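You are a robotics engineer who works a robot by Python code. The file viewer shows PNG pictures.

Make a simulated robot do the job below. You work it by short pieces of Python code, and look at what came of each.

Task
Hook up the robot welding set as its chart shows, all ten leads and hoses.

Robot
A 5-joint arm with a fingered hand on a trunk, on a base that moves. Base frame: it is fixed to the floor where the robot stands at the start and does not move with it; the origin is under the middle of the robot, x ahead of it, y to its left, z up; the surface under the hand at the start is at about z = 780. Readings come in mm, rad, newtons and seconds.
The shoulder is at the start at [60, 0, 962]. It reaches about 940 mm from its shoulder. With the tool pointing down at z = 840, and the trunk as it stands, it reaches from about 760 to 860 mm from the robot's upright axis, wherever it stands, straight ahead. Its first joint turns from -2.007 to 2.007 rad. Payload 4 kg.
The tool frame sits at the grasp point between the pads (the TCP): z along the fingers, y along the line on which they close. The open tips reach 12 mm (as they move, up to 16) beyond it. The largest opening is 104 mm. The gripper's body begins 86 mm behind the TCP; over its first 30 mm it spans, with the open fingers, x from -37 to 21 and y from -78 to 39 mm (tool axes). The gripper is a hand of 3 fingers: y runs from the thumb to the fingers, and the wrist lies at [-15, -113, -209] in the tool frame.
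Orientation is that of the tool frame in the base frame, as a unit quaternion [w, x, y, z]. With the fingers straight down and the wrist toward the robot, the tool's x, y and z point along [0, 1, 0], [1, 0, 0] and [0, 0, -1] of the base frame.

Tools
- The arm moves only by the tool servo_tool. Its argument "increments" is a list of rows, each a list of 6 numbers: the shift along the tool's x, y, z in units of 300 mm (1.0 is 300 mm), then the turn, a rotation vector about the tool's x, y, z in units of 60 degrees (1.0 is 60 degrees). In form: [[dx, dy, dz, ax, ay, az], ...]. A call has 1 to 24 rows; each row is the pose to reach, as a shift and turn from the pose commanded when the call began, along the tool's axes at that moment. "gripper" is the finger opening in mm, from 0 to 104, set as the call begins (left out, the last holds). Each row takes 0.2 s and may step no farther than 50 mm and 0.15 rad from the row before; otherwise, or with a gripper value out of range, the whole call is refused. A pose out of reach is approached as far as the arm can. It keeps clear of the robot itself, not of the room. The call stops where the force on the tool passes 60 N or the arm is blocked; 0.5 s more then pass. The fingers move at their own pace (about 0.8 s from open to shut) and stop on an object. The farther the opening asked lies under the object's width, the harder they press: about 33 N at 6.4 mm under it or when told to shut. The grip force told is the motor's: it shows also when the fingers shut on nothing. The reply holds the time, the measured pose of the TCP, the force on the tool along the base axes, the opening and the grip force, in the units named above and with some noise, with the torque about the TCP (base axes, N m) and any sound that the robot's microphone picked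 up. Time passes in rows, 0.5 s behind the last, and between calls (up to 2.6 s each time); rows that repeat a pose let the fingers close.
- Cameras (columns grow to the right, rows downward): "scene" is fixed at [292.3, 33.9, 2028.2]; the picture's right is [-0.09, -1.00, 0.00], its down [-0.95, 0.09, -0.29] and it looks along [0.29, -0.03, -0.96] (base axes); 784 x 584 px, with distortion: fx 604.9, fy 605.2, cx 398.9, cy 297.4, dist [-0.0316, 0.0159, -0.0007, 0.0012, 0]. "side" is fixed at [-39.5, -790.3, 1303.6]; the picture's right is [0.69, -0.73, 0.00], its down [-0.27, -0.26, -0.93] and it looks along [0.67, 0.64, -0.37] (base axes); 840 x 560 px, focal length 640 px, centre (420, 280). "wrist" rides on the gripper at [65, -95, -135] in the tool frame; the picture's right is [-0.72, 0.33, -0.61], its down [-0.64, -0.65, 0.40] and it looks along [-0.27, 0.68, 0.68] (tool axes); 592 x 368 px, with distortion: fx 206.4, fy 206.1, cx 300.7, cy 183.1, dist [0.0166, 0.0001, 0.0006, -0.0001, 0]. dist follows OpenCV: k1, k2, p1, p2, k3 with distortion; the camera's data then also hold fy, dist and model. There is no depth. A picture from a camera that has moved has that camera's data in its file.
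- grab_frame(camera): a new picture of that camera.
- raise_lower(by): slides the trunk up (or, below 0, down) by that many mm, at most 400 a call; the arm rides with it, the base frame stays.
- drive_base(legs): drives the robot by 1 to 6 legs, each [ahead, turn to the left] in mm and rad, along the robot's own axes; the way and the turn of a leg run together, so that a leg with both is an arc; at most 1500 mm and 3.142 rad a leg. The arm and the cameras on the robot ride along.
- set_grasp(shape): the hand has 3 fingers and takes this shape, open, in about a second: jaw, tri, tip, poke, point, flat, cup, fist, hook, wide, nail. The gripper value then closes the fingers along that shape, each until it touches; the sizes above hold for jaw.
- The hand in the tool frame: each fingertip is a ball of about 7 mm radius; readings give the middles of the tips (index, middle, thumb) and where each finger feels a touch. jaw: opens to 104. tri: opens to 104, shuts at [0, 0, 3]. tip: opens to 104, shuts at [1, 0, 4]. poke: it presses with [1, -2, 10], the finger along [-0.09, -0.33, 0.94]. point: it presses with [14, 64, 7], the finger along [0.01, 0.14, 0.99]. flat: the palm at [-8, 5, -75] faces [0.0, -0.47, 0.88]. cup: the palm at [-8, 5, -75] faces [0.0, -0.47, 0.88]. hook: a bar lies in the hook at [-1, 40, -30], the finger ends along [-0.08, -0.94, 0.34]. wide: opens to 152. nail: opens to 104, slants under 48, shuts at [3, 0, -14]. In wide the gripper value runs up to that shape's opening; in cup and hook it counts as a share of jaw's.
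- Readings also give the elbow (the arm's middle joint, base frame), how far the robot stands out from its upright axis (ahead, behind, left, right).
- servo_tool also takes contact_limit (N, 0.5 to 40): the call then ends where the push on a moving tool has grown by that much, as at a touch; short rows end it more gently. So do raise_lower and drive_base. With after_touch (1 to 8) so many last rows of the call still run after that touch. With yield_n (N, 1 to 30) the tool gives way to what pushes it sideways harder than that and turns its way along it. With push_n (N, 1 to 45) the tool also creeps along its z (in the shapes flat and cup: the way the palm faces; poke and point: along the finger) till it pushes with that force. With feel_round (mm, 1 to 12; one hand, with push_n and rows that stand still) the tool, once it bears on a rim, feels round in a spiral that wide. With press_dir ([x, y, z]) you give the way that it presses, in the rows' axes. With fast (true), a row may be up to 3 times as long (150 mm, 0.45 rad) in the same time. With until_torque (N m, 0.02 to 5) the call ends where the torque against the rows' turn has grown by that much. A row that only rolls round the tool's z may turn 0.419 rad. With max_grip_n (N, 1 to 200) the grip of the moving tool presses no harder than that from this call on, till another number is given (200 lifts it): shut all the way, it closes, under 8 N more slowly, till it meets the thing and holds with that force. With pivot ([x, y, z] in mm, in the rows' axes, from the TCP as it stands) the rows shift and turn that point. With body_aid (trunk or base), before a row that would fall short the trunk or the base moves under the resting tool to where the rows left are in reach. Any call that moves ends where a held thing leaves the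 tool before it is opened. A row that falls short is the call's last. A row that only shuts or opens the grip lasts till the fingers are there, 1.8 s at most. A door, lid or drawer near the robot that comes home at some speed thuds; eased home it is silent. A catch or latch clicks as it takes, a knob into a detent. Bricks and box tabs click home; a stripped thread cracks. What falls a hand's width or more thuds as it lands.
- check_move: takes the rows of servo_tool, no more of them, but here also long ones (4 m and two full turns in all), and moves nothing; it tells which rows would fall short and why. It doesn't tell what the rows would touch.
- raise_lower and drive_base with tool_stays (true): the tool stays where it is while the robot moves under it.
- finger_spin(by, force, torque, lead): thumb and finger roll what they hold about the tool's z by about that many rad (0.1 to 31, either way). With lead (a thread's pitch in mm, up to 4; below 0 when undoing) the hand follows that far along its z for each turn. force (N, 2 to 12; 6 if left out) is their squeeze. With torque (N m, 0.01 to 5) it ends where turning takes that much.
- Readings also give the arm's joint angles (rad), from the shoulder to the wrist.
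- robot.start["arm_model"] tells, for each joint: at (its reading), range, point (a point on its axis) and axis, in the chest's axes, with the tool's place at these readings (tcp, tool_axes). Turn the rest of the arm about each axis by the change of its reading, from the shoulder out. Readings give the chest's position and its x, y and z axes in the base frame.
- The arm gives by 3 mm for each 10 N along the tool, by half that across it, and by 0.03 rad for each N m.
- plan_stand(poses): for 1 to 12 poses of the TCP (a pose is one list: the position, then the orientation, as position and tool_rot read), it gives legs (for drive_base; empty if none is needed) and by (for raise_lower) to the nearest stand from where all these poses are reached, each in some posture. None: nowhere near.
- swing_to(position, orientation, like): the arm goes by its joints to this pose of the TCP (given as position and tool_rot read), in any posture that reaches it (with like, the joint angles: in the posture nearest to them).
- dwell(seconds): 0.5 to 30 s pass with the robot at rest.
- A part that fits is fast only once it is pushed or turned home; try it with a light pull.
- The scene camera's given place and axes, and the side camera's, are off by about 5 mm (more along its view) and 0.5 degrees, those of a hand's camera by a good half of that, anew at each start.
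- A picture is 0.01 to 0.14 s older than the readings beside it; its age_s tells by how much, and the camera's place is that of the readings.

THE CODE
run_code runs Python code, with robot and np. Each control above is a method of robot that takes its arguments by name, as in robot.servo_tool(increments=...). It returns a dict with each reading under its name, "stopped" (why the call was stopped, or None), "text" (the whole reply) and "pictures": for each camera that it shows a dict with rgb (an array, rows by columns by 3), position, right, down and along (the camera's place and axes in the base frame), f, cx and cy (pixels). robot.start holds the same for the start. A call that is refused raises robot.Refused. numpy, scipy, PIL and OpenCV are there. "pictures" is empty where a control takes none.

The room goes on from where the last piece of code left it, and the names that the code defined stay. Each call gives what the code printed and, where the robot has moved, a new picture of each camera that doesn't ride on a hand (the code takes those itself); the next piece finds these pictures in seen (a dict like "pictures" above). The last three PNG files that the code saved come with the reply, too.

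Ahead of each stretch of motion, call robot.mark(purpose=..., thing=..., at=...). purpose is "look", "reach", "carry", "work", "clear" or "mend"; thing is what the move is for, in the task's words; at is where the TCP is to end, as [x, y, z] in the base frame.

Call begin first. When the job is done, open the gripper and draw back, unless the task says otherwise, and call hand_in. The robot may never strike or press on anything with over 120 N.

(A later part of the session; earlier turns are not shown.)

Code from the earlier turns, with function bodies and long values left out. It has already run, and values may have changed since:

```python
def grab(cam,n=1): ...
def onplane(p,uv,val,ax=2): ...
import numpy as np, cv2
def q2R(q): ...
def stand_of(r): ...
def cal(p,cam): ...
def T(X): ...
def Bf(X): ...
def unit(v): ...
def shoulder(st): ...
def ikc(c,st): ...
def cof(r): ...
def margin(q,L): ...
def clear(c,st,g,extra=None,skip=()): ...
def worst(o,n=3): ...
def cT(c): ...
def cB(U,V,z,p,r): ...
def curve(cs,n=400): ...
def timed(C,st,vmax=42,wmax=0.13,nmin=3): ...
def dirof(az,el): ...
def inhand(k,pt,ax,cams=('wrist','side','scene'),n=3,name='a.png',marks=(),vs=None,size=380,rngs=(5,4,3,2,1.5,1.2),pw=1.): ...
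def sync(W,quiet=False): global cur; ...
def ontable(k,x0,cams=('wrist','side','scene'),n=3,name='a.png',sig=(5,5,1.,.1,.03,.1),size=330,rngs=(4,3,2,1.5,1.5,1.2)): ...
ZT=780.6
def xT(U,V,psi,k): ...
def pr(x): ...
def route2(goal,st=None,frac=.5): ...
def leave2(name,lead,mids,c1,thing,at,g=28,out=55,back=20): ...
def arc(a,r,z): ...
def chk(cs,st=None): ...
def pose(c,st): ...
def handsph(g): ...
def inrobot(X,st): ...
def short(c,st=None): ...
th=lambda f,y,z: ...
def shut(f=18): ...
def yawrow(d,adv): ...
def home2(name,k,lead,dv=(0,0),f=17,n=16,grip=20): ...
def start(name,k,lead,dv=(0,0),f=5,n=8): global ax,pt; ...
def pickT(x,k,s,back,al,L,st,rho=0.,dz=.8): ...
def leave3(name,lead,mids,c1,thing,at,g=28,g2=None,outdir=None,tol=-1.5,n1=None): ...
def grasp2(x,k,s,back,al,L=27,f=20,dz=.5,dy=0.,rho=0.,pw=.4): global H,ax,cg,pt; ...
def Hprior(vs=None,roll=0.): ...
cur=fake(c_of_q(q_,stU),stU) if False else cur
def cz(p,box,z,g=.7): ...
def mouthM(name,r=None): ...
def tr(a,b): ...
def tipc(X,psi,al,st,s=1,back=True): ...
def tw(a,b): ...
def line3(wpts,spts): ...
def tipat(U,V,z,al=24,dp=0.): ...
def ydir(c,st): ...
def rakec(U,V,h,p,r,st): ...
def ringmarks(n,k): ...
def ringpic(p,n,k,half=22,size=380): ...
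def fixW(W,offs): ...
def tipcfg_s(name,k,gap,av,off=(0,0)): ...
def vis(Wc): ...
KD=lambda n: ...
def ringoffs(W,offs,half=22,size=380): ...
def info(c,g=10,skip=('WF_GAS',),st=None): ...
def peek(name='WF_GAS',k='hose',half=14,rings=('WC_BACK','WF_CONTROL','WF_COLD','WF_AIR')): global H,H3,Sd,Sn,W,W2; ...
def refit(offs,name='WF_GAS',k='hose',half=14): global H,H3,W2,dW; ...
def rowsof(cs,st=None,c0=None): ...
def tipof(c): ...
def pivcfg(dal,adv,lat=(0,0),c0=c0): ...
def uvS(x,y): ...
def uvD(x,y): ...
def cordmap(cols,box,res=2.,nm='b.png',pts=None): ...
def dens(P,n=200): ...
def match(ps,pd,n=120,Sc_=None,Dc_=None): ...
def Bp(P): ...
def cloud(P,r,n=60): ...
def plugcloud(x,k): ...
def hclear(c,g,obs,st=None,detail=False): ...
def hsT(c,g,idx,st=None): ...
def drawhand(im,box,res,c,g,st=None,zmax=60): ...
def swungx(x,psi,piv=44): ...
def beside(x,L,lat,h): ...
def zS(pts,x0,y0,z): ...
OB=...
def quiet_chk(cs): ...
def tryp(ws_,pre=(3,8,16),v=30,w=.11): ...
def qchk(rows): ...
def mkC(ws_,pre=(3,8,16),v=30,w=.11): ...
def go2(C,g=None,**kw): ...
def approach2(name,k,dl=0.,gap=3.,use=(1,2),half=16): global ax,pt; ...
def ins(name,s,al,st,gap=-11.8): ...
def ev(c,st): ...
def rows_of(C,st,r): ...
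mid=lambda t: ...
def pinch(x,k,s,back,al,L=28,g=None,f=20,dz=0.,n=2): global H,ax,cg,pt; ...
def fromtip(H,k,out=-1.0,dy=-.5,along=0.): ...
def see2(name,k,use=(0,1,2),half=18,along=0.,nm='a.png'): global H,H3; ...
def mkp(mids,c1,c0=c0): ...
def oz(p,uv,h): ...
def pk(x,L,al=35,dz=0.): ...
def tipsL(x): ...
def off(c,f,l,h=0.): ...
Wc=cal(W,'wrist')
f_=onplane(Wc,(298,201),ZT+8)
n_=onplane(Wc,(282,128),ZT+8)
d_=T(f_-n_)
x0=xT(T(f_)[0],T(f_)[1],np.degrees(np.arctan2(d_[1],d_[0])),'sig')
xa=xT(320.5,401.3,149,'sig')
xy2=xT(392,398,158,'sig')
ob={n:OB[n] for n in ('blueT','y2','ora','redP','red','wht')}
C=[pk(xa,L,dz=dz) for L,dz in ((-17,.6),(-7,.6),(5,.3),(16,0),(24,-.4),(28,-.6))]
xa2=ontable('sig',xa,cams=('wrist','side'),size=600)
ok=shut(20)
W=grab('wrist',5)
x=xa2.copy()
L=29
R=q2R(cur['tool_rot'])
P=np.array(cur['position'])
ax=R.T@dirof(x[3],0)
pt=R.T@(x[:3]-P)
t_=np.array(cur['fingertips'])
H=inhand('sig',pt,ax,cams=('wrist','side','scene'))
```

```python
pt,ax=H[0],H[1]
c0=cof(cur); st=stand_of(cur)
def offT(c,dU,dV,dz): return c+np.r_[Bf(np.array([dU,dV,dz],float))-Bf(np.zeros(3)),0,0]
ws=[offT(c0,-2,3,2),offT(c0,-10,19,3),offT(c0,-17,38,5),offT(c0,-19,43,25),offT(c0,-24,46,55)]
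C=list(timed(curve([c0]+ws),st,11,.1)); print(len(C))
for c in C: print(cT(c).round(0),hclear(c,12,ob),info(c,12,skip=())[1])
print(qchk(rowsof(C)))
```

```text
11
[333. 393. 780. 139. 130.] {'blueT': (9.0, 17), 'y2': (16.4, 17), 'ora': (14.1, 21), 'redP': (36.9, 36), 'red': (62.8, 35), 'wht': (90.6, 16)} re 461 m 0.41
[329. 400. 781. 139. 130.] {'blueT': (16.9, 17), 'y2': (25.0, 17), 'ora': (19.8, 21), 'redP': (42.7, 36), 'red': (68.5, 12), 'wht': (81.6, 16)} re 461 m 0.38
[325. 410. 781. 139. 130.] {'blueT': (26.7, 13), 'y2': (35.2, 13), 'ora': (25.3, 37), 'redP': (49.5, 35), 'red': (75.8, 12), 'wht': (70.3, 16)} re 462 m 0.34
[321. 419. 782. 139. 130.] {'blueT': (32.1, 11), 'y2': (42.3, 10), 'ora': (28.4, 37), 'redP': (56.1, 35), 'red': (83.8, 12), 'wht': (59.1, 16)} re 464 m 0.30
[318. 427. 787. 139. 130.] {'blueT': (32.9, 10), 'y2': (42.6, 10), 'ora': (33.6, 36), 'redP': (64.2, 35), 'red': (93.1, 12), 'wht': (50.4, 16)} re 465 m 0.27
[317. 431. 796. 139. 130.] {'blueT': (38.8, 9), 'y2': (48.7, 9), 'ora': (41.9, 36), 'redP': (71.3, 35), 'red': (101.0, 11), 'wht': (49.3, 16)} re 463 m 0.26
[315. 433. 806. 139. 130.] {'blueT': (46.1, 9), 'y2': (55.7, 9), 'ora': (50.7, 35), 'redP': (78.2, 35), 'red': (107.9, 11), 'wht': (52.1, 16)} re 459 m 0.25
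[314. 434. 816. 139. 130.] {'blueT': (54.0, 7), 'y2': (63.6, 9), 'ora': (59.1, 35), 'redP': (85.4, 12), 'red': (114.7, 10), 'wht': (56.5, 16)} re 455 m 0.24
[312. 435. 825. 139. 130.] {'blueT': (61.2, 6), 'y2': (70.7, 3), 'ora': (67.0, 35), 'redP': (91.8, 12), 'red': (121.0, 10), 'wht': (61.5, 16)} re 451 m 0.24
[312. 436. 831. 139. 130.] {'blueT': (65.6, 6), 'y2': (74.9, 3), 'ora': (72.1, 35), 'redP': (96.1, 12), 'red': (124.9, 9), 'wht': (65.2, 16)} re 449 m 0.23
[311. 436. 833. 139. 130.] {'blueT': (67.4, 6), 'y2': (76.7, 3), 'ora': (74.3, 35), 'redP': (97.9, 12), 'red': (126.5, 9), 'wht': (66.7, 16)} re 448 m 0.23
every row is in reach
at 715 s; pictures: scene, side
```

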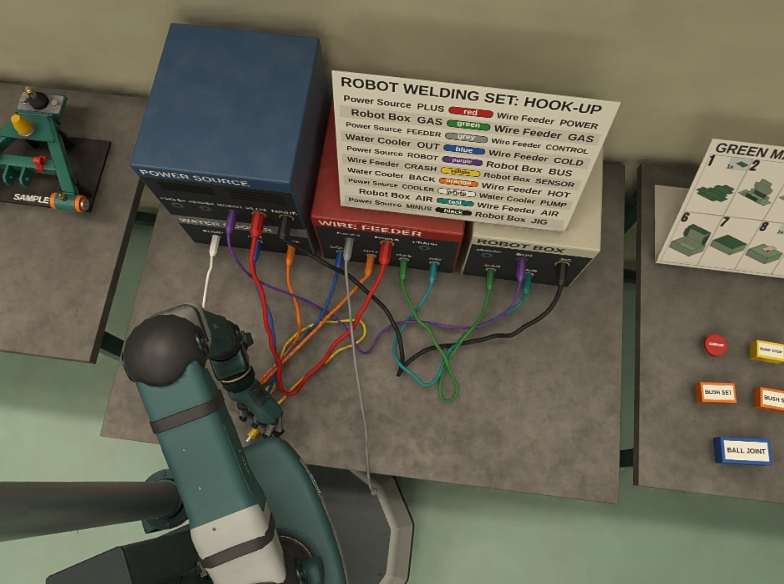

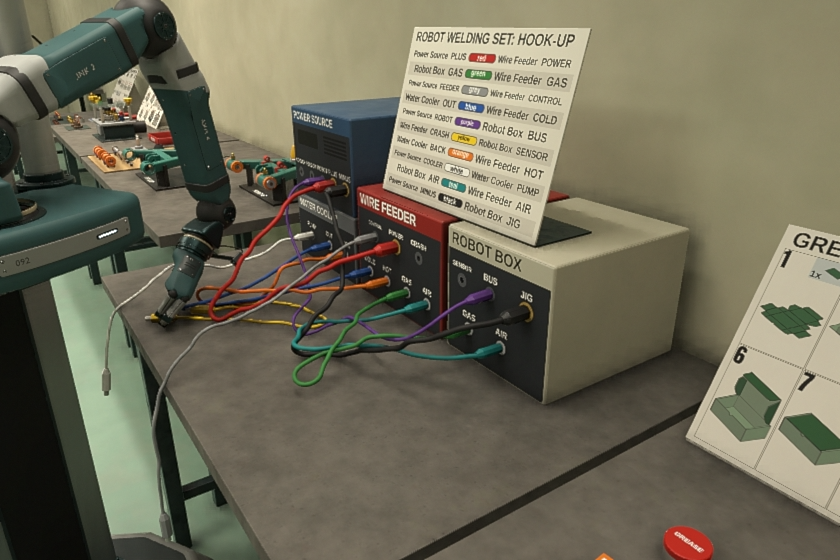

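```python
robot.mark(purpose='work',thing='yellow lead, freed from under the hoses',at=C[-1][:3].tolist())
go2(C)
W=grab('wrist',4); Dc=grab('side',6)
cz(W,(0,0,450,300),3,.7).save('a.png'); cz(Dc,(130,250,370,345),6,.7).save('b.png'); print(cur['fingertips'],cur['finger_force'])
```

```text
t 718.4 stop None c [311.73 436.95 833.   139.09 130.9 ] st [  82.99  306.51  -59.98 1159.1 ] F [-0.63  0.07 -0.6 ] g 11.6 8.7 
    touch : [[2.3, 7.0, -12.2], None, [1.1, -9.3, -11.1]]
    joints allow a turn about the tool's z of : [0.0, 0.0]
[[2.6, 11.8, -14.2], [-9.0, -2.4, -59.3], [2.3, -15.3, -15.3]] 8.7
at 719 s; pictures: scene, side, a.png, b.png
```

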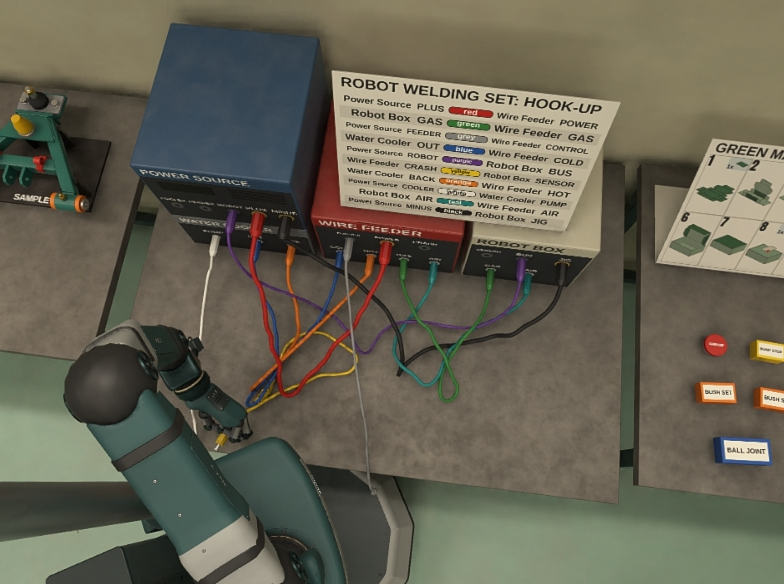

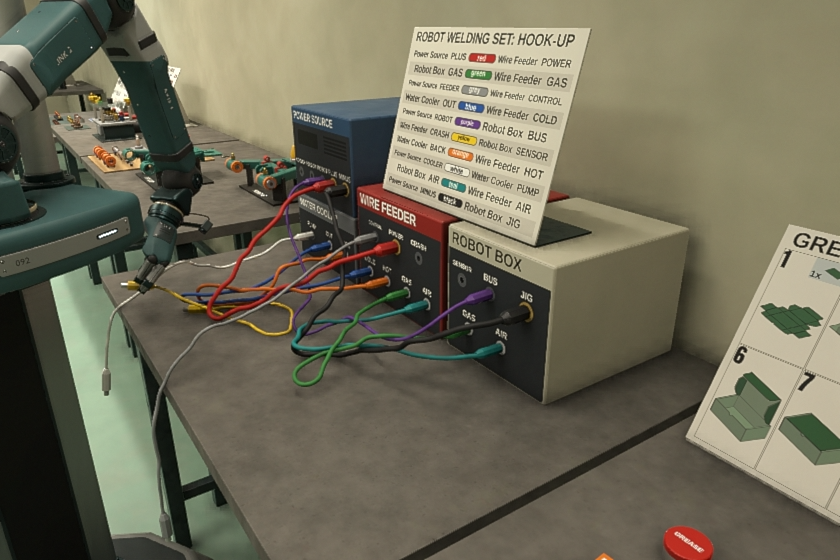

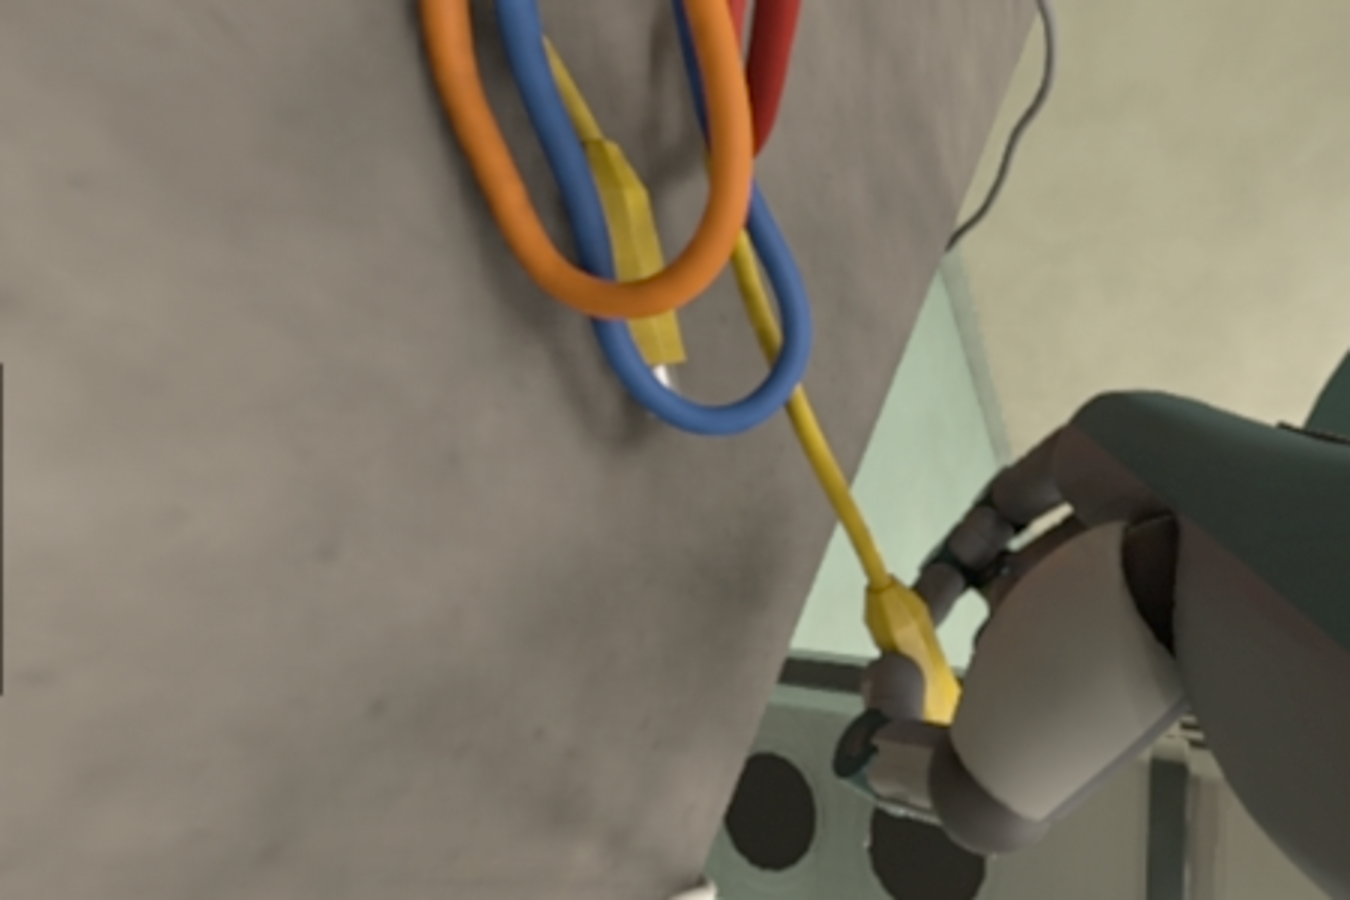

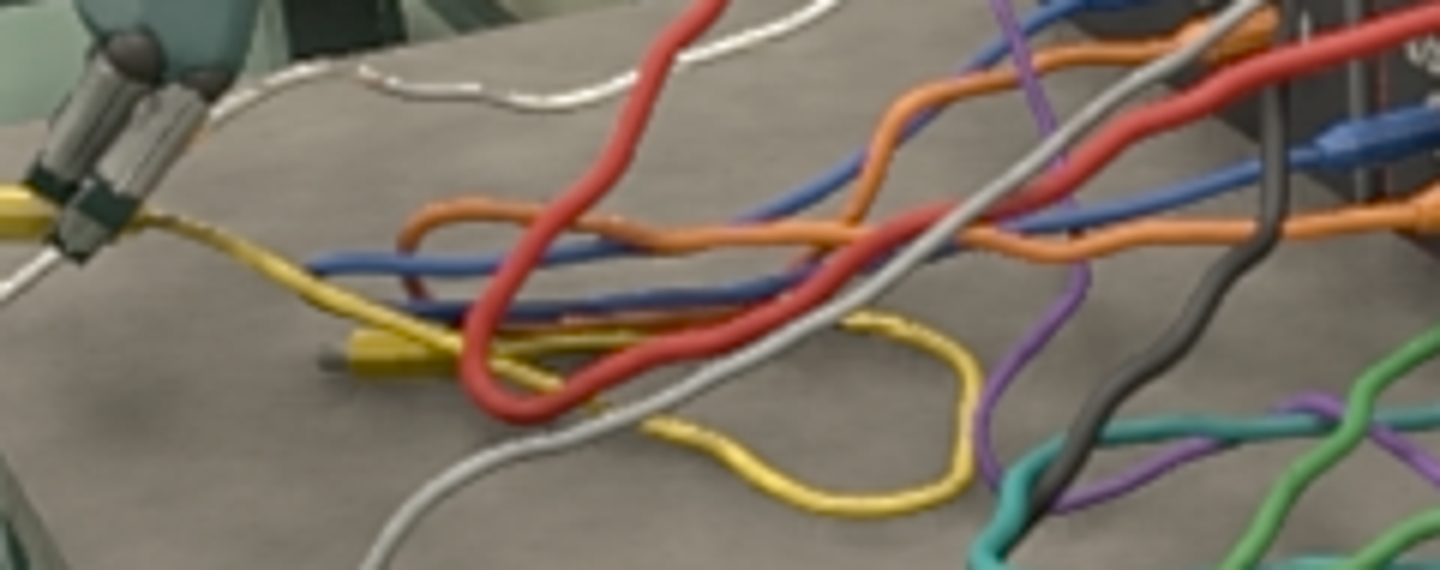

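```python
H=inhand('sig',pt,ax,cams=('wrist','side','scene')); pt,ax=H[0],H[1]
st=stand_of(cur); c0=cof(cur); print(T(shoulder(st)) if True else '')
def showpath(C,src,g=12,ob=None,st=None):
    st=stand_of(cur) if st is None else st
    for c in C:
        q,R,re=ikc(c,st)[:3]; d=R@ax; nk=c[:3]+R@(pt-ax*46); s_=src(nk) if callable(src) else src
        u=unit(s_-nk); dT=T(d); h=hclear(c,g,ob,st=st) if ob else {}
        k_=min(h,key=lambda n:h[n][0]) if h else ''
        print(cT(c).round(0),'re %.0f m %.2f'%(re,margin(q,re)),'psi %.0f el %.0f'%(np.degrees(np.arctan2(dT[1],dT[0]))%360,np.degrees(np.arcsin(dT[2]))),'tail-cord %.0f'%np.degrees(np.arccos(-d@u)),'neck',T(nk).round(0),k_,h.get(k_,''))
ws=[cB(318,370,850,134,108),cB(335,280,865,128,70),cB(360,160,872,116,20),cB(372,10,872,98,-35),cB(355,-160,862,82,-66),cB(345,-290,850,74,-76)]
C=list(timed(curve([c0]+ws),st,36,.14)); print(len(C))
obs={n:OB[n] for n in ('redP','red','grey','blk','teal','grn','ora')}
showpath(C,Bf(np.array([450,290,790.])),ob=obs)
print(qchk(rowsof(C)))
```

```text
fit face [298.36 443.39 847.15] az 160.8 el 10.6 roll 1 n [66, 38, 26] med 0.71 sd [0.21 0.24 0.15] [0.81 0.58] 
  in hand [-20.08  -3.04  -3.52] [-0.908, -0.09, 0.409] offset y,out [1.02 0.94] L 25.2
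[ 113.01  254.56 1159.2 ]
26
[313. 425. 836. 138. 127.] re 439 m 0.27 psi 161 el 13 tail-cord 30 neck [342. 417. 841.] ora (74.3, 35)
[315. 402. 842. 136. 119.] re 421 m 0.37 psi 163 el 16 tail-cord 26 neck [345. 393. 845.] ora (71.4, 20)
[319. 374. 848. 134. 108.] re 402 m 0.44 psi 165 el 20 tail-cord 20 neck [348. 364. 849.] redP (42.9, 45)
[323. 345. 854. 132.  97.] re 389 m 0.39 psi 167 el 22 tail-cord 14 neck [353. 336. 853.] redP (30.1, 45)
[328. 318. 859. 130.  86.] re 382 m 0.37 psi 171 el 23 tail-cord 12 neck [358. 309. 857.] redP (48.1, 45)
[333. 290. 862. 128.  74.] re 378 m 0.35 psi 176 el 23 tail-cord 18 neck [363. 282. 861.] grey (79.3, 9)
[339. 262. 865. 126.  63.] re 378 m 0.35 psi 180 el 20 tail-cord 28 neck [369. 255. 864.] grey (62.7, 9)
[345. 234. 868. 123.  51.] re 381 m 0.36 psi 186 el 16 tail-cord 37 neck [375. 229. 868.] grey (54.6, 9)
[350. 207. 869. 121.  40.] re 387 m 0.38 psi 191 el 11 tail-cord 44 neck [381. 205. 871.] grey (52.3, 6)
[355. 181. 870. 118.  29.] re 393 m 0.40 psi 196 el 5 tail-cord 49 neck [386. 180. 875.] grey (58.0, 6)
[359. 154. 871. 115.  18.] re 399 m 0.43 psi 202 el 0 tail-cord 52 neck [389. 156. 878.] teal (56.3, 35)
[362. 127. 872. 112.   8.] re 406 m 0.45 psi 208 el -5 tail-cord 52 neck [391. 132. 881.] teal (50.1, 35)
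[365. 101. 872. 109.  -2.] re 411 m 0.47 psi 214 el -9 tail-cord 51 neck [392. 109. 884.] teal (42.6, 10)
[367.  75. 872. 106. -11.] re 417 m 0.49 psi 221 el -13 tail-cord 49 neck [392.  86. 886.] teal (38.9, 9)
[368.  46. 872. 102. -21.] re 423 m 0.51 psi 228 el -16 tail-cord 46 neck [391.  59. 887.] teal (44.2, 9)
[368.  12. 871.  99. -31.] re 430 m 0.54 psi 236 el -17 tail-cord 43 neck [389.  29. 888.] teal (59.0, 9)
[367. -23. 870.  95. -40.] re 438 m 0.56 psi 243 el -18 tail-cord 38 neck [385.  -4. 887.] grn (65.8, 6)
[365. -57. 868.  92. -47.] re 446 m 0.60 psi 249 el -17 tail-cord 34 neck [380. -37. 885.] grn (80.6, 7)
[362. -92. 866.  88. -53.] re 457 m 0.63 psi 253 el -15 tail-cord 30 neck [375. -70. 883.] grn (99.8, 9)
[ 359. -127.  864.   85.  -59.] re 469 m 0.68 psi 256 el -13 tail-cord 26 neck [ 370. -103.  880.] grn (123.0, 9)
[ 355. -162.  861.   83.  -63.] re 484 m 0.74 psi 259 el -11 tail-cord 22 neck [ 366. -137.  876.] grn (149.0, 9)
[ 353. -196.  858.   80.  -67.] re 501 m 0.81 psi 261 el -8 tail-cord 18 neck [ 362. -170.  873.] grn (177.1, 9)
[ 350. -231.  855.   78.  -71.] re 519 m 0.89 psi 262 el -6 tail-cord 15 neck [ 358. -204.  869.] grn (205.8, 11)
[ 347. -262.  853.   76.  -74.] re 537 m 0.97 psi 263 el -4 tail-cord 13 neck [ 355. -235.  865.] grn (230.4, 12)
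[ 346. -282.  851.   75.  -75.] re 549 m 1.02 psi 264 el -3 tail-cord 11 neck [ 353. -254.  863.] grn (246.1, 12)
[ 345. -290.  850.   74.  -76.] re 554 m 1.04 psi 264 el -2 tail-cord 10 neck [ 353. -262.  862.] grn (252.4, 35)
every row is in reach
at 719 s; pictures: scene, side, a.png
```

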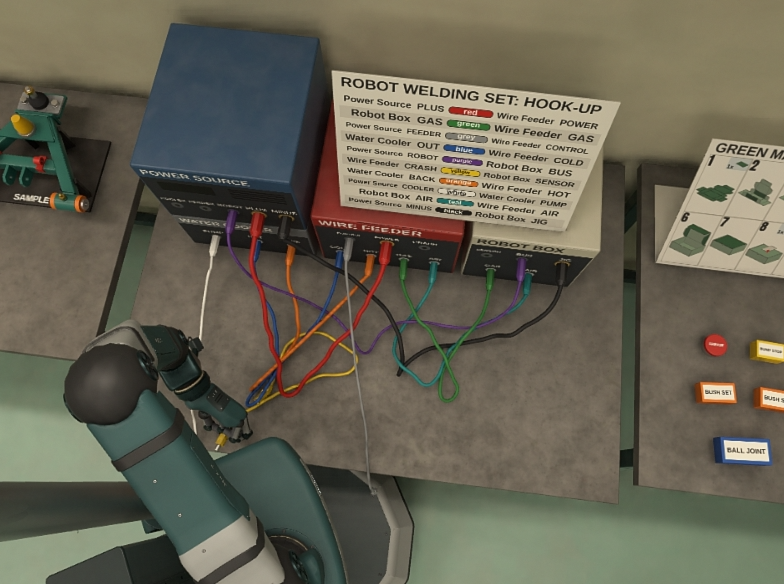

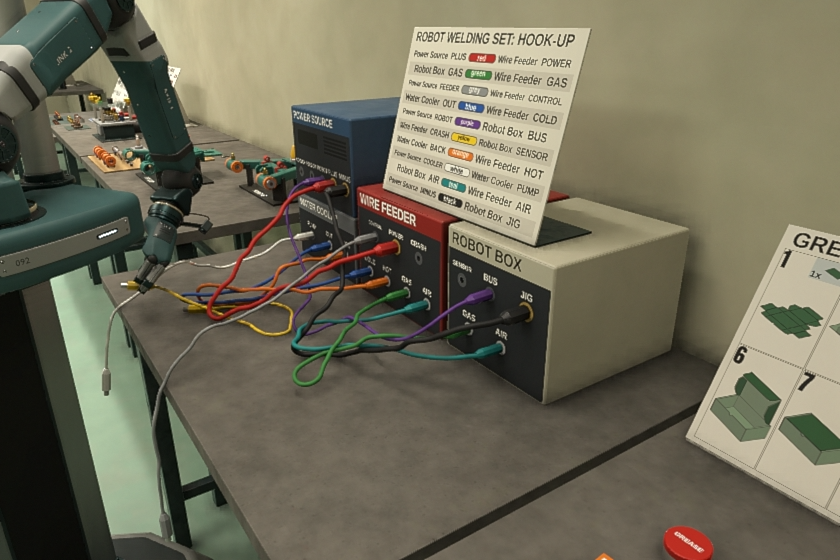

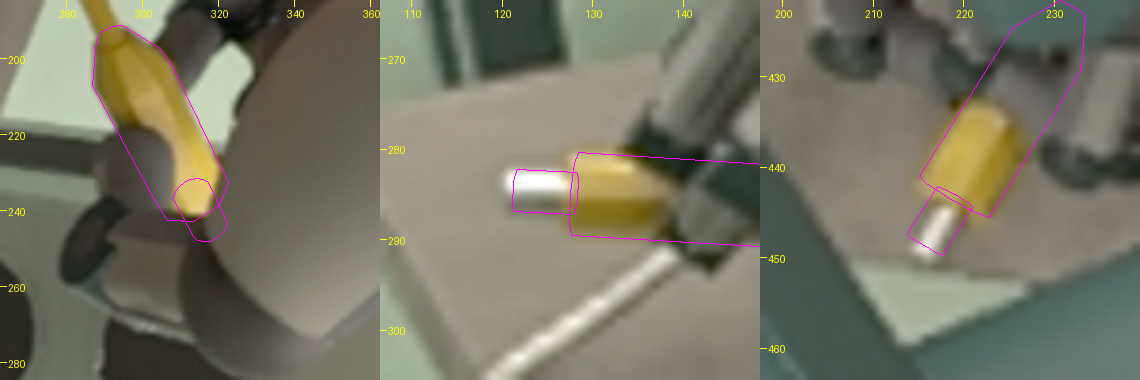

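```python
def src(nk):
    t=T(nk); 
    if t[1]>250: return Bf(np.array([415,np.interp(t[1],[250,440],[320,375]),787.]))
    return Bf(np.array([np.interp(t[1],[0,250],[420,430]),np.interp(t[1],[-300,0,250],[60,200,300]),787.]))
def showpath(C,src,g=12,ob=None,st=None):
    st=stand_of(cur) if st is None else st
    for c in C:
        q,R,re=ikc(c,st)[:3]; d=R@ax; nk=c[:3]+R@(pt-ax*46); s_=src(nk) if callable(src) else src
        u=R.T@unit(s_-nk); dT=T(d); h=hclear(c,g,ob,st=st) if ob else {}
        k_=min(h,key=lambda n:h[n][0]) if h else ''
        print(cT(c).round(0),'re %.0f m %.2f'%(re,margin(q,re)),'psi %.0f el %.0f'%(np.degrees(np.arctan2(dT[1],dT[0]))%360,np.degrees(np.arcsin(dT[2]))),'al_c %.0f uy %.2f'%(np.degrees(np.arctan2(-u[2],-u[0]*np.sign(ax[0]))),u[1]),'neck',T(nk).round(0),k_,h.get(k_,''),worst(clear(c,st,g)[0],1))
ws=[cB(305,375,826,142,108),cB(312,290,822,142,72),cB(335,170,830,136,25),cB(352,20,835,118,-25),cB(350,-150,832,92,-58),cB(345,-290,826,76,-70)]
C=list(timed(curve([c0]+ws),st,36,.14)); print(len(C))
showpath(C,src,ob=obs)
print(qchk(rowsof(C)))
```

```text
27
[311. 426. 832. 140. 127.] re 445 m 0.27 psi 162 el 13 al_c 8 uy 0.31 neck [340. 418. 836.] ora (70.6, 35) [('tips', 54.4)]
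[309. 405. 830. 140. 119.] re 437 m 0.35 psi 163 el 19 al_c 15 uy 0.20 neck [339. 397. 831.] ora (64.0, 37) [('tips', 50.4)]
[308. 380. 827. 141. 109.] re 430 m 0.46 psi 165 el 25 al_c 22 uy 0.03 neck [337. 371. 826.] redP (47.3, 44) [('table', 44.6)]
[307. 355. 825. 142.  99.] re 425 m 0.52 psi 167 el 30 al_c 26 uy -0.15 neck [337. 346. 821.] redP (14.4, 45) [('table', 37.7)]
[309. 332. 824. 142.  90.] re 423 m 0.51 psi 170 el 33 al_c 25 uy -0.32 neck [338. 323. 817.] redP (-12.0, 45) [('table', 31.3)]
[311. 308. 823. 142.  80.] re 423 m 0.51 psi 174 el 35 al_c 19 uy -0.44 neck [340. 300. 815.] redP (19.4, 45) [('table', 25.7)]
[314. 285. 824. 141.  70.] re 425 m 0.52 psi 178 el 35 al_c 9 uy -0.49 neck [343. 277. 815.] grey (39.7, 35) [('table', 21.1)]
[318. 260. 824. 140.  60.] re 429 m 0.53 psi 183 el 34 al_c -2 uy -0.46 neck [347. 254. 815.] grey (22.4, 12) [('table', 16.1)]
[323. 235. 826. 139.  50.] re 435 m 0.56 psi 187 el 30 al_c 3 uy -0.32 neck [352. 230. 817.] grey (8.8, 10) [('table', 12.6)]
[327. 209. 827. 138.  40.] re 443 m 0.59 psi 192 el 26 al_c -5 uy -0.21 neck [357. 205. 820.] grey (4.9, 7) [('table', 10.8)]
[332. 182. 829. 136.  30.] re 452 m 0.62 psi 195 el 20 al_c -12 uy -0.09 neck [362. 180. 824.] grey (11.7, 6) [('table', 10.4)]
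[336. 155. 830. 133.  21.] re 460 m 0.65 psi 199 el 13 al_c -16 uy 0.03 neck [367. 155. 828.] grey (33.2, 6) [('table', 11.7)]
[340. 128. 831. 131.  11.] re 468 m 0.68 psi 203 el 6 al_c -20 uy 0.13 neck [371. 129. 832.] teal (25.9, 36) [('table', 14.4)]
[343. 101. 832. 128.   2.] re 476 m 0.71 psi 207 el -0 al_c -22 uy 0.21 neck [373. 104. 837.] teal (22.2, 35) [('table', 18.3)]
[346.  73. 833. 124.  -7.] re 483 m 0.74 psi 211 el -6 al_c -23 uy 0.27 neck [375.  79. 841.] grn (21.4, 35) [('table', 21.3)]
[348.  43. 834. 120. -16.] re 489 m 0.76 psi 216 el -12 al_c -24 uy 0.31 neck [376.  51. 845.] grn (26.3, 11) [('table', 24.2)]
[350.  11. 834. 116. -25.] re 495 m 0.79 psi 222 el -16 al_c -23 uy 0.33 neck [376.  21. 848.] grn (31.6, 9) [('table', 27.7)]
[351. -24. 834. 111. -33.] re 501 m 0.81 psi 228 el -20 al_c -21 uy 0.33 neck [375. -11. 850.] grn (43.0, 9) [('table', 31.7)]
[351. -58. 834. 106. -40.] re 505 m 0.83 psi 235 el -21 al_c -18 uy 0.33 neck [372. -44. 851.] grn (64.5, 9) [('table', 35.1)]
[351. -93. 833. 101. -47.] re 510 m 0.85 psi 240 el -21 al_c -13 uy 0.32 neck [369. -76. 851.] grn (90.2, 9) [('table', 37.3)]
[ 350. -128.  832.   96.  -52.] re 516 m 0.88 psi 245 el -19 al_c -9 uy 0.30 neck [ 367. -108.  850.] grn (118.1, 9) [('table', 38.7)]
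[ 349. -162.  831.   91.  -57.] re 525 m 0.91 psi 249 el -17 al_c -5 uy 0.28 neck [ 364. -141.  848.] grn (147.1, 9) [('table', 39.4)]
[ 348. -197.  830.   87.  -61.] re 535 m 0.95 psi 252 el -14 al_c -0 uy 0.26 neck [ 362. -174.  846.] grn (177.0, 9) [('table', 39.5)]
[ 347. -231.  828.   83.  -65.] re 546 m 1.01 psi 255 el -11 al_c 4 uy 0.23 neck [ 359. -207.  844.] grn (206.0, 11) [('table', 39.0)]
[ 346. -262.  827.   79.  -68.] re 557 m 1.06 psi 257 el -8 al_c 8 uy 0.21 neck [ 357. -237.  841.] grn (230.9, 12) [('table', 38.3)]
[ 345. -282.  826.   77.  -69.] re 565 m 1.10 psi 258 el -6 al_c 11 uy 0.20 neck [ 356. -256.  840.] grn (246.2, 35) [('table', 37.7)]
[ 345. -290.  826.   76.  -70.] re 568 m 1.11 psi 258 el -5 al_c 12 uy 0.19 neck [ 355. -264.  839.] grn (252.4, 35) [('table', 37.5)]
every row is in reach
at 719 s; pictures: scene, side
```

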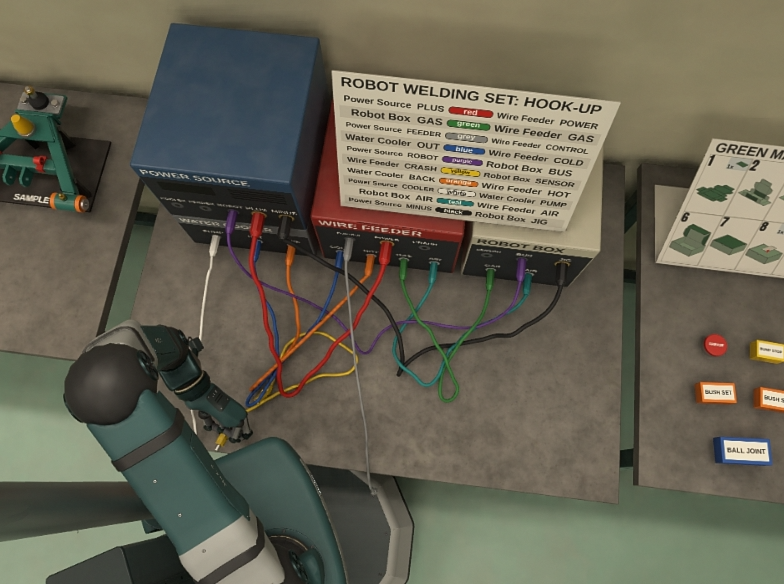

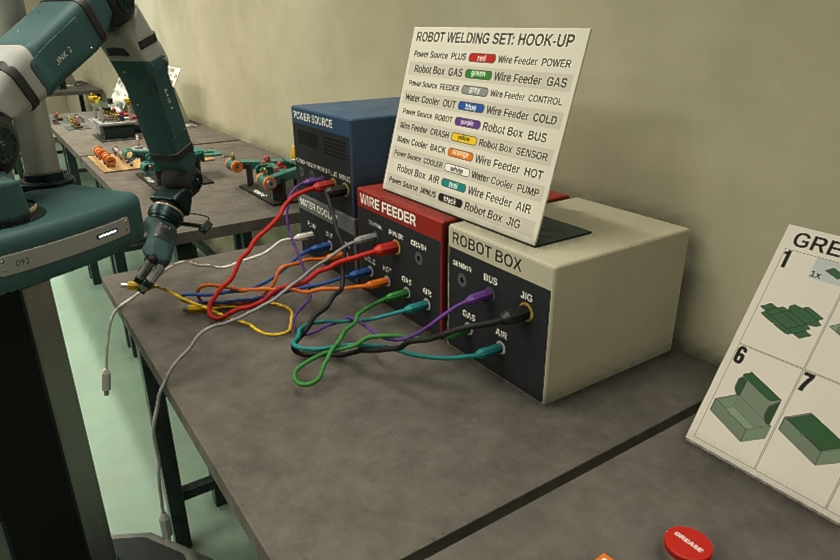

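```python
ws=[cB(306,378,842,139,108),cB(316,295,856,133,68),cB(345,180,862,118,8),cB(365,40,852,92,-44),cB(355,-130,836,66,-64),cB(345,-280,826,54,-68)]
C=list(timed(curve([c0]+ws),st,36,.145)); print(len(C))
showpath(C,src,ob=obs)
print(qchk(rowsof(C)))
```

```text
28
[311. 426. 835. 139. 127.] re 442 m 0.27 psi 162 el 13 al_c 6 uy 0.31 neck [340. 418. 839.] ora (73.1, 35) [('tips', 57.1)]
[309. 405. 838. 139. 118.] re 429 m 0.35 psi 164 el 18 al_c 10 uy 0.23 neck [339. 397. 840.] ora (71.6, 20) [('tips', 58.5)]
[309. 380. 842. 138. 108.] re 414 m 0.46 psi 167 el 23 al_c 12 uy 0.11 neck [339. 372. 841.] redP (53.0, 45) [('table', 58.1)]
[309. 355. 846. 137.  97.] re 403 m 0.44 psi 170 el 27 al_c 12 uy 0.01 neck [339. 348. 843.] redP (28.5, 45) [('table', 56.7)]
[312. 332. 850. 136.  86.] re 394 m 0.41 psi 175 el 28 al_c 8 uy -0.04 neck [342. 326. 845.] redP (23.8, 45) [('table', 55.3)]
[315. 310. 853. 134.  75.] re 388 m 0.39 psi 180 el 28 al_c 3 uy -0.04 neck [345. 304. 848.] redP (42.3, 45) [('table', 53.6)]
[319. 288. 855. 132.  64.] re 385 m 0.38 psi 186 el 26 al_c -3 uy 0.01 neck [350. 284. 851.] redP (69.2, 45) [('table', 51.9)]
[324. 267. 857. 129.  53.] re 384 m 0.37 psi 191 el 22 al_c -9 uy 0.08 neck [354. 264. 854.] grey (57.4, 9) [('table', 50.6)]
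[328. 246. 859. 127.  42.] re 385 m 0.38 psi 197 el 17 al_c -2 uy 0.27 neck [360. 246. 857.] grey (46.4, 9) [('table', 49.9)]
[333. 226. 860. 124.  32.] re 388 m 0.39 psi 202 el 11 al_c -7 uy 0.36 neck [364. 228. 861.] grey (40.8, 9) [('table', 49.9)]
[338. 205. 860. 121.  22.] re 390 m 0.39 psi 208 el 5 al_c -12 uy 0.43 neck [369. 210. 864.] grey (40.9, 6) [('table', 50.5)]
[343. 183. 860. 118.  12.] re 391 m 0.40 psi 213 el -1 al_c -16 uy 0.49 neck [372. 190. 867.] grey (43.3, 6) [('table', 51.7)]
[347. 160. 860. 114.   2.] re 391 m 0.40 psi 219 el -6 al_c -19 uy 0.52 neck [375. 170. 869.] grey (52.6, 6) [('table', 53.2)]
[351. 137. 859. 110.  -8.] re 391 m 0.40 psi 225 el -11 al_c -21 uy 0.53 neck [377. 150. 871.] teal (48.7, 30) [('table', 55.0)]
[355. 113. 857. 106. -17.] re 389 m 0.39 psi 232 el -15 al_c -21 uy 0.53 neck [378. 128. 872.] teal (45.5, 30) [('table', 56.7)]
[358.  87. 855. 101. -26.] re 387 m 0.38 psi 240 el -17 al_c -19 uy 0.52 neck [378. 104. 872.] teal (43.5, 9) [('table', 58.1)]
[360.  55. 853.  95. -35.] re 384 m 0.37 psi 247 el -17 al_c -15 uy 0.50 neck [377.  76. 870.] teal (37.7, 9) [('table', 59.1)]
[362.  21. 850.  89. -43.] re 382 m 0.37 psi 253 el -16 al_c -10 uy 0.46 neck [375.  43. 867.] teal (44.7, 9) [('table', 59.1)]
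[361. -14. 847.  84. -50.] re 382 m 0.37 psi 257 el -13 al_c -5 uy 0.41 neck [372.  10. 863.] grn (52.3, 6) [('table', 58.2)]
[360. -48. 844.  79. -54.] re 383 m 0.37 psi 259 el -9 al_c 1 uy 0.35 neck [369. -23. 859.] grn (61.3, 9) [('table', 56.6)]
[358. -83. 841.  74. -58.] re 389 m 0.39 psi 260 el -5 al_c 6 uy 0.30 neck [367. -56. 854.] grn (78.2, 9) [('table', 54.6)]
[ 356. -117.  838.   69.  -61.] re 400 m 0.43 psi 260 el -2 al_c 11 uy 0.24 neck [364. -90. 850.] grn (102.1, 9) [('table', 52.5)]
[ 353. -152.  835.   66.  -63.] re 413 m 0.48 psi 259 el 1 al_c 15 uy 0.19 neck [ 362. -124.  845.] grn (128.9, 10) [('table', 50.3)]
[ 351. -187.  832.   62.  -65.] re 429 m 0.53 psi 259 el 5 al_c 19 uy 0.14 neck [ 360. -158.  841.] grn (154.2, 12) [('table', 48.1)]
[ 349. -221.  830.   59.  -66.] re 448 m 0.60 psi 258 el 7 al_c 22 uy 0.09 neck [ 358. -192.  837.] grn (179.5, 35) [('table', 45.9)]
[ 347. -252.  828.   56.  -67.] re 466 m 0.67 psi 257 el 10 al_c 25 uy 0.05 neck [ 356. -223.  834.] grn (203.7, 35) [('table', 43.9)]
[ 346. -272.  827.   55.  -68.] re 478 m 0.72 psi 256 el 11 al_c 27 uy 0.02 neck [ 355. -243.  832.] grn (211.8, 44) [('table', 42.7)]
[ 345. -280.  826.   54.  -68.] re 483 m 0.74 psi 256 el 12 al_c 27 uy 0.01 neck [ 355. -251.  831.] grn (214.5, 44) [('table', 42.2)]
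every row is in reach
at 719 s; pictures: scene, side
```

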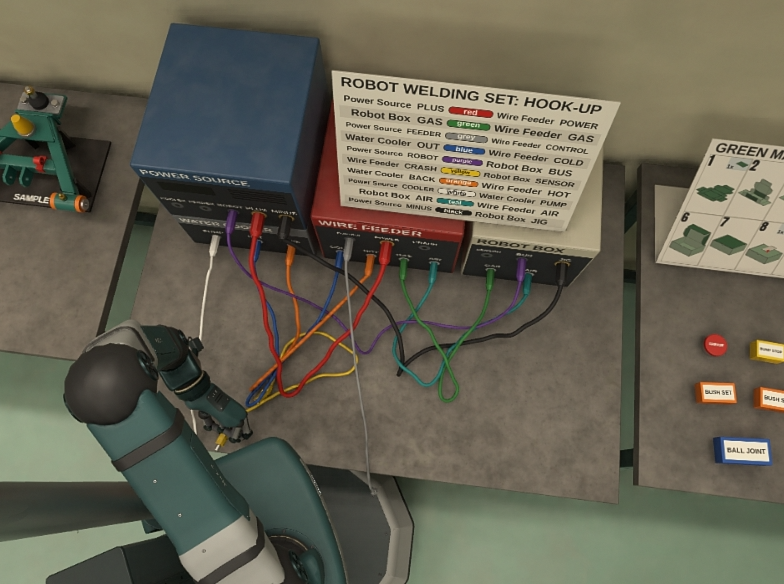

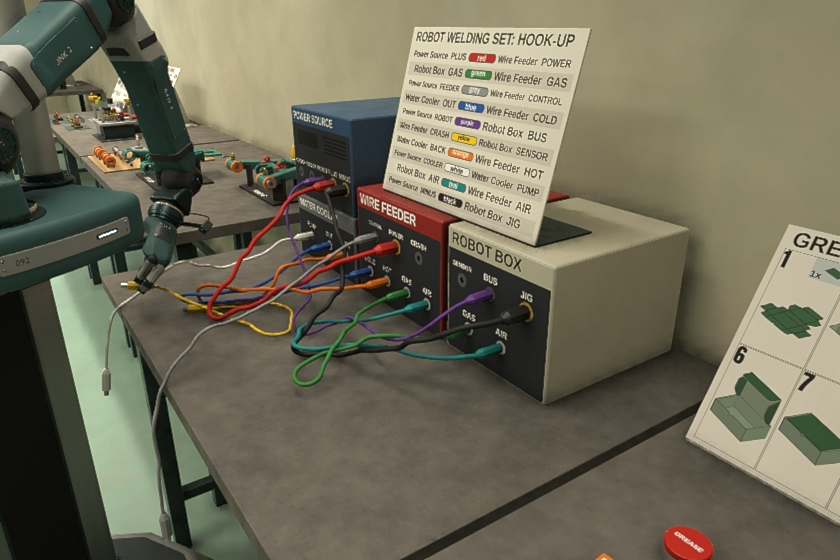

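```python
robot.mark(purpose='carry',thing='yellow plug, drawing its lead out from under the others',at=C[-1][:3].tolist())
Crest=C[21:]
go2(C[:21],max_grip_n=30)
H=inhand('sig',pt,ax,cams=('wrist','side','scene'),name='b.png'); Dc=grab('side',6); Sc=grab('scene',6)
cz(Sc,(200,280,500,500),5,.7).save('a.png'); print(cur['fingertips'],cur['finger_force'])
```

```text
t 723.8 stop None c [357.82 -84.78 840.    73.77 -58.12] st [  82.88  306.58  -59.98 1159.1 ] F [ 0.47  1.12 -0.5 ] g 7.1 13.3 
    touch : [[0.5, 6.1, -9.2], None, [0.2, -9.1, -8.9]]
    joints allow a turn about the tool's z of : [0.0, 0.0]
  fit face [ 358.24 -102.24  851.93] az -99.6 el 1.8 roll -34 n [68, 51, 0] med 0.65 sd [0.15 0.17 0.25] [0.4  0.81] 
  in hand [-19.6   -6.13  -6.  ] [-0.943, -0.138, 0.303] offset y,out [-1.19 -0.54] L 24.3
[[3.7, 10.9, -12.4], [-9.0, -2.4, -59.3], [3.0, -14.1, -13.1]] 13.3
at 725 s; pictures: scene, side, b.png, a.png
```

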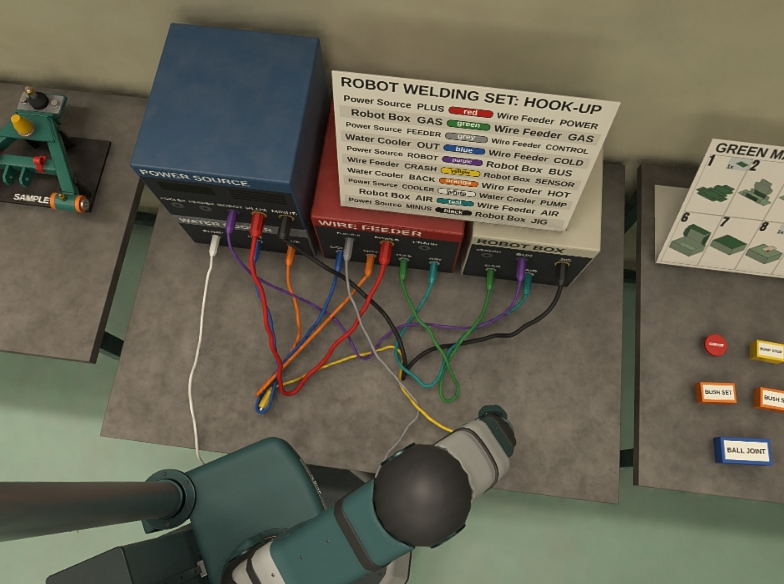

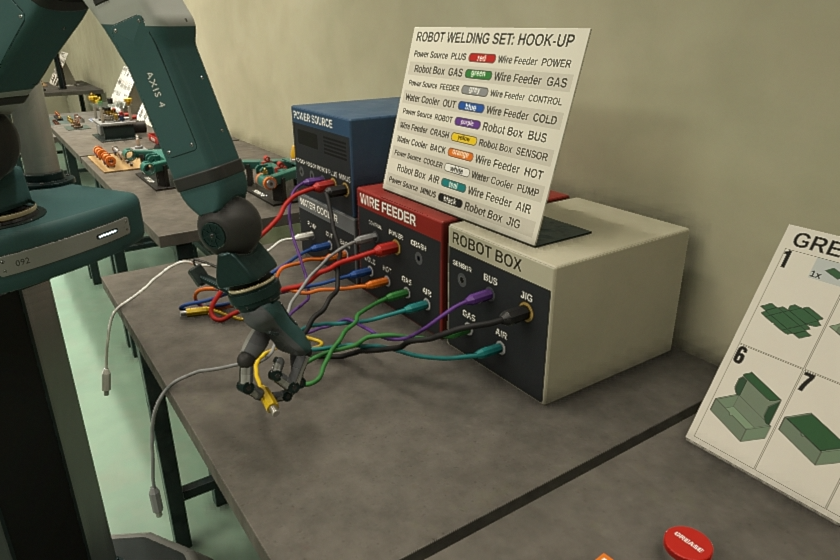

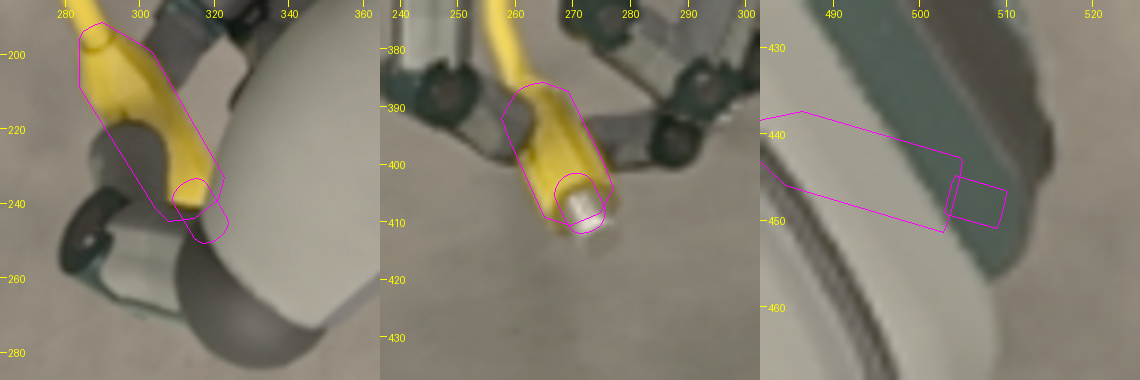

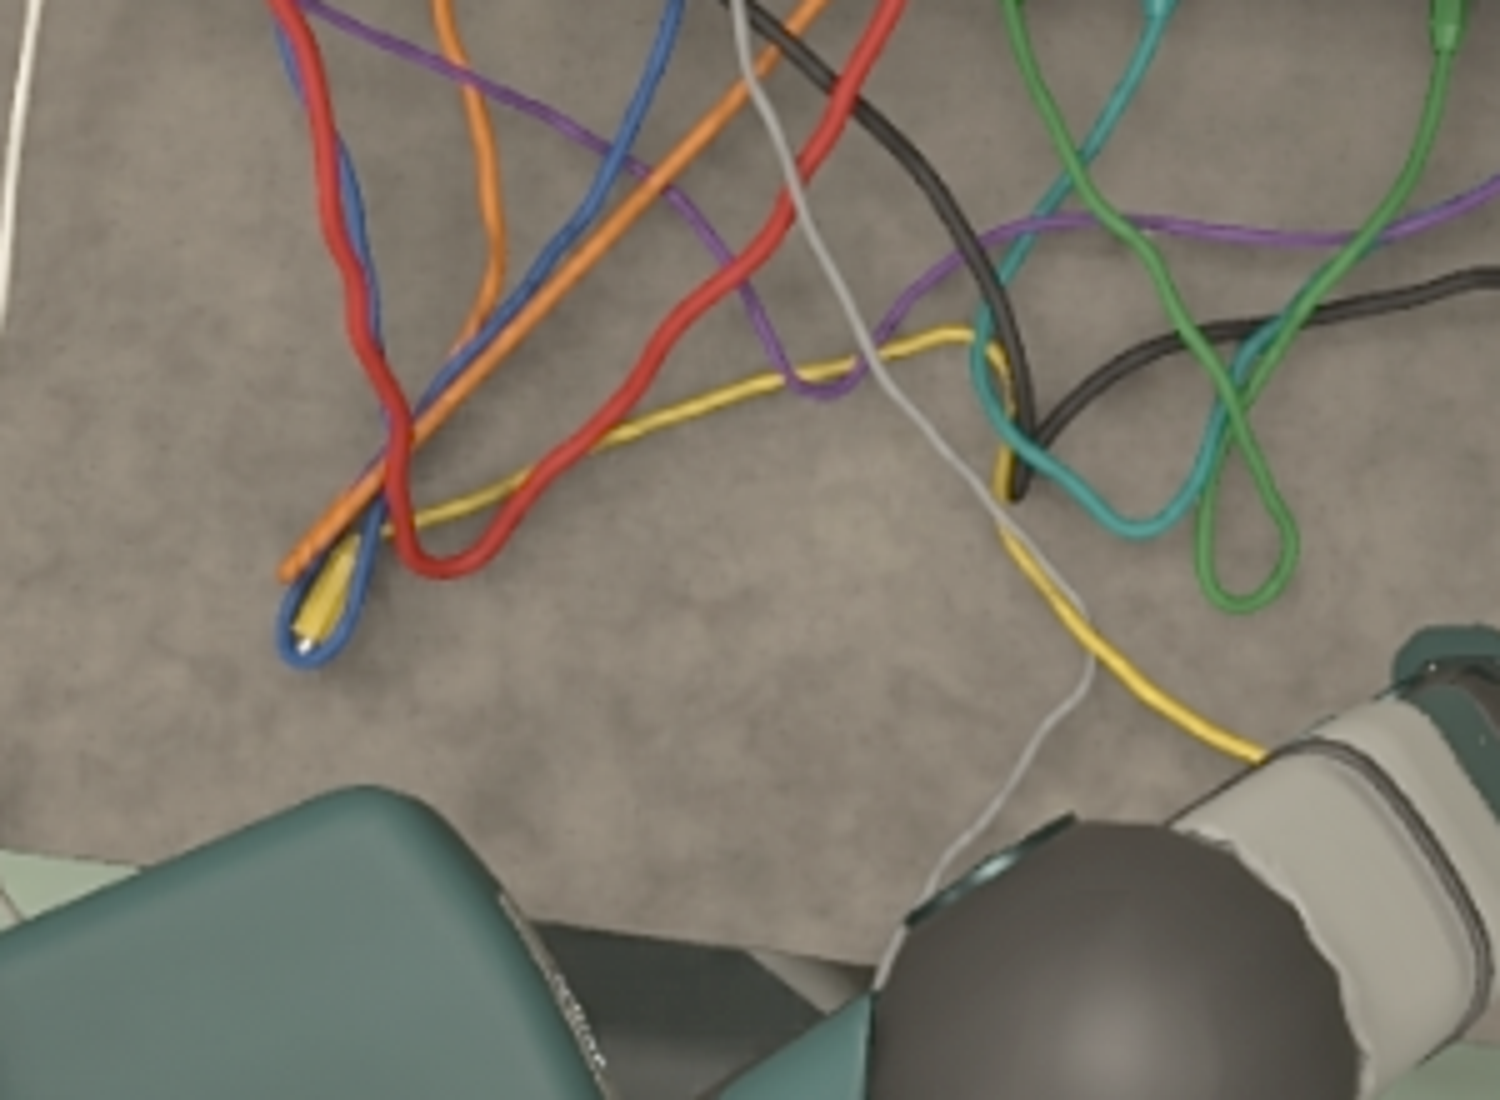

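```python
pt,ax=H[0],H[1]; c0=cof(cur)
ws=[cB(352,-160,834,62,-63),cB(345,-250,826,50,-68),cB(340,-315,822,45,-70)]
C=list(timed(curve([c0]+ws),st,26,.12)); print(len(C))
def src2(nk): t=T(nk); return Bf(np.array([400,t[1]+300,790.]))
showpath(C[::2]+[C[-1]],src2,ob=obs); print(qchk(rowsof(C)))
go2(C)
H=inhand('sig',pt,ax,cams=('wrist','side'),name='b.png'); Dc=grab('side',6); Sc=grab('scene',6)
cz(Sc,(200,280,600,520),4,.7).save('a.png'); print(cur['fingertips'],cur['finger_force'])
```

```text
12
[357. -94. 839.  72. -59.] re 393 m 0.40 psi 260 el 3 al_c 9 uy 0.16 neck [364. -66. 850.] grn (85.1, 9) [('table', 53.5)]
[ 354. -136.  836.   66.  -61.] re 401 m 0.43 psi 259 el 8 al_c 14 uy 0.10 neck [ 361. -107.  844.] grn (116.8, 10) [('table', 51.4)]
[ 350. -182.  832.   59.  -64.] re 416 m 0.48 psi 258 el 14 al_c 21 uy 0.04 neck [ 357. -153.  837.] grn (149.5, 12) [('table', 48.4)]
[ 347. -229.  828.   53.  -67.] re 436 m 0.56 psi 256 el 19 al_c 27 uy -0.00 neck [ 354. -199.  830.] grn (180.7, 35) [('table', 44.8)]
[ 343. -275.  825.   48.  -69.] re 463 m 0.66 psi 254 el 23 al_c 33 uy -0.04 neck [ 351. -245.  825.] grn (202.7, 44) [('table', 41.5)]
[ 340. -310.  822.   45.  -70.] re 485 m 0.75 psi 253 el 26 al_c 36 uy -0.06 neck [ 348. -280.  821.] grn (214.7, 45) [('table', 39.2)]
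[ 340. -315.  822.   45.  -70.] re 489 m 0.76 psi 253 el 26 al_c 36 uy -0.07 neck [ 348. -285.  820.] grn (216.8, 45) [('table', 38.9)]
every row is in reach
t 730.8 stop None c [ 340.58 -312.04  822.5    45.02  -70.09] st [  82.92  306.39  -59.98 1159.1 ] F [-0.15 -0.75  0.  ] g 8.0 13.1 
    touch : [[2.4, 6.5, -10.4], None, [1.6, -10.0, -9.3]]
    joints allow a turn about the tool's z of : [0.0, 0.0]
  fit face [ 336.28 -322.9   835.72] az -107.5 el 20.6 roll -17 n [68, 51] med 0.76 sd [0.11 0.14 0.23] [0.38 0.48] 
  in hand [-18.3   -4.23  -2.36] [-0.909, -0.121, 0.398] offset y,out [1.31 1.44] L 24.3
[[2.7, 10.1, -13.2], [-9.0, -2.4, -59.3], [4.0, -15.3, -13.6]] 13.1
at 732 s; pictures: scene, side, b.png, a.png
```

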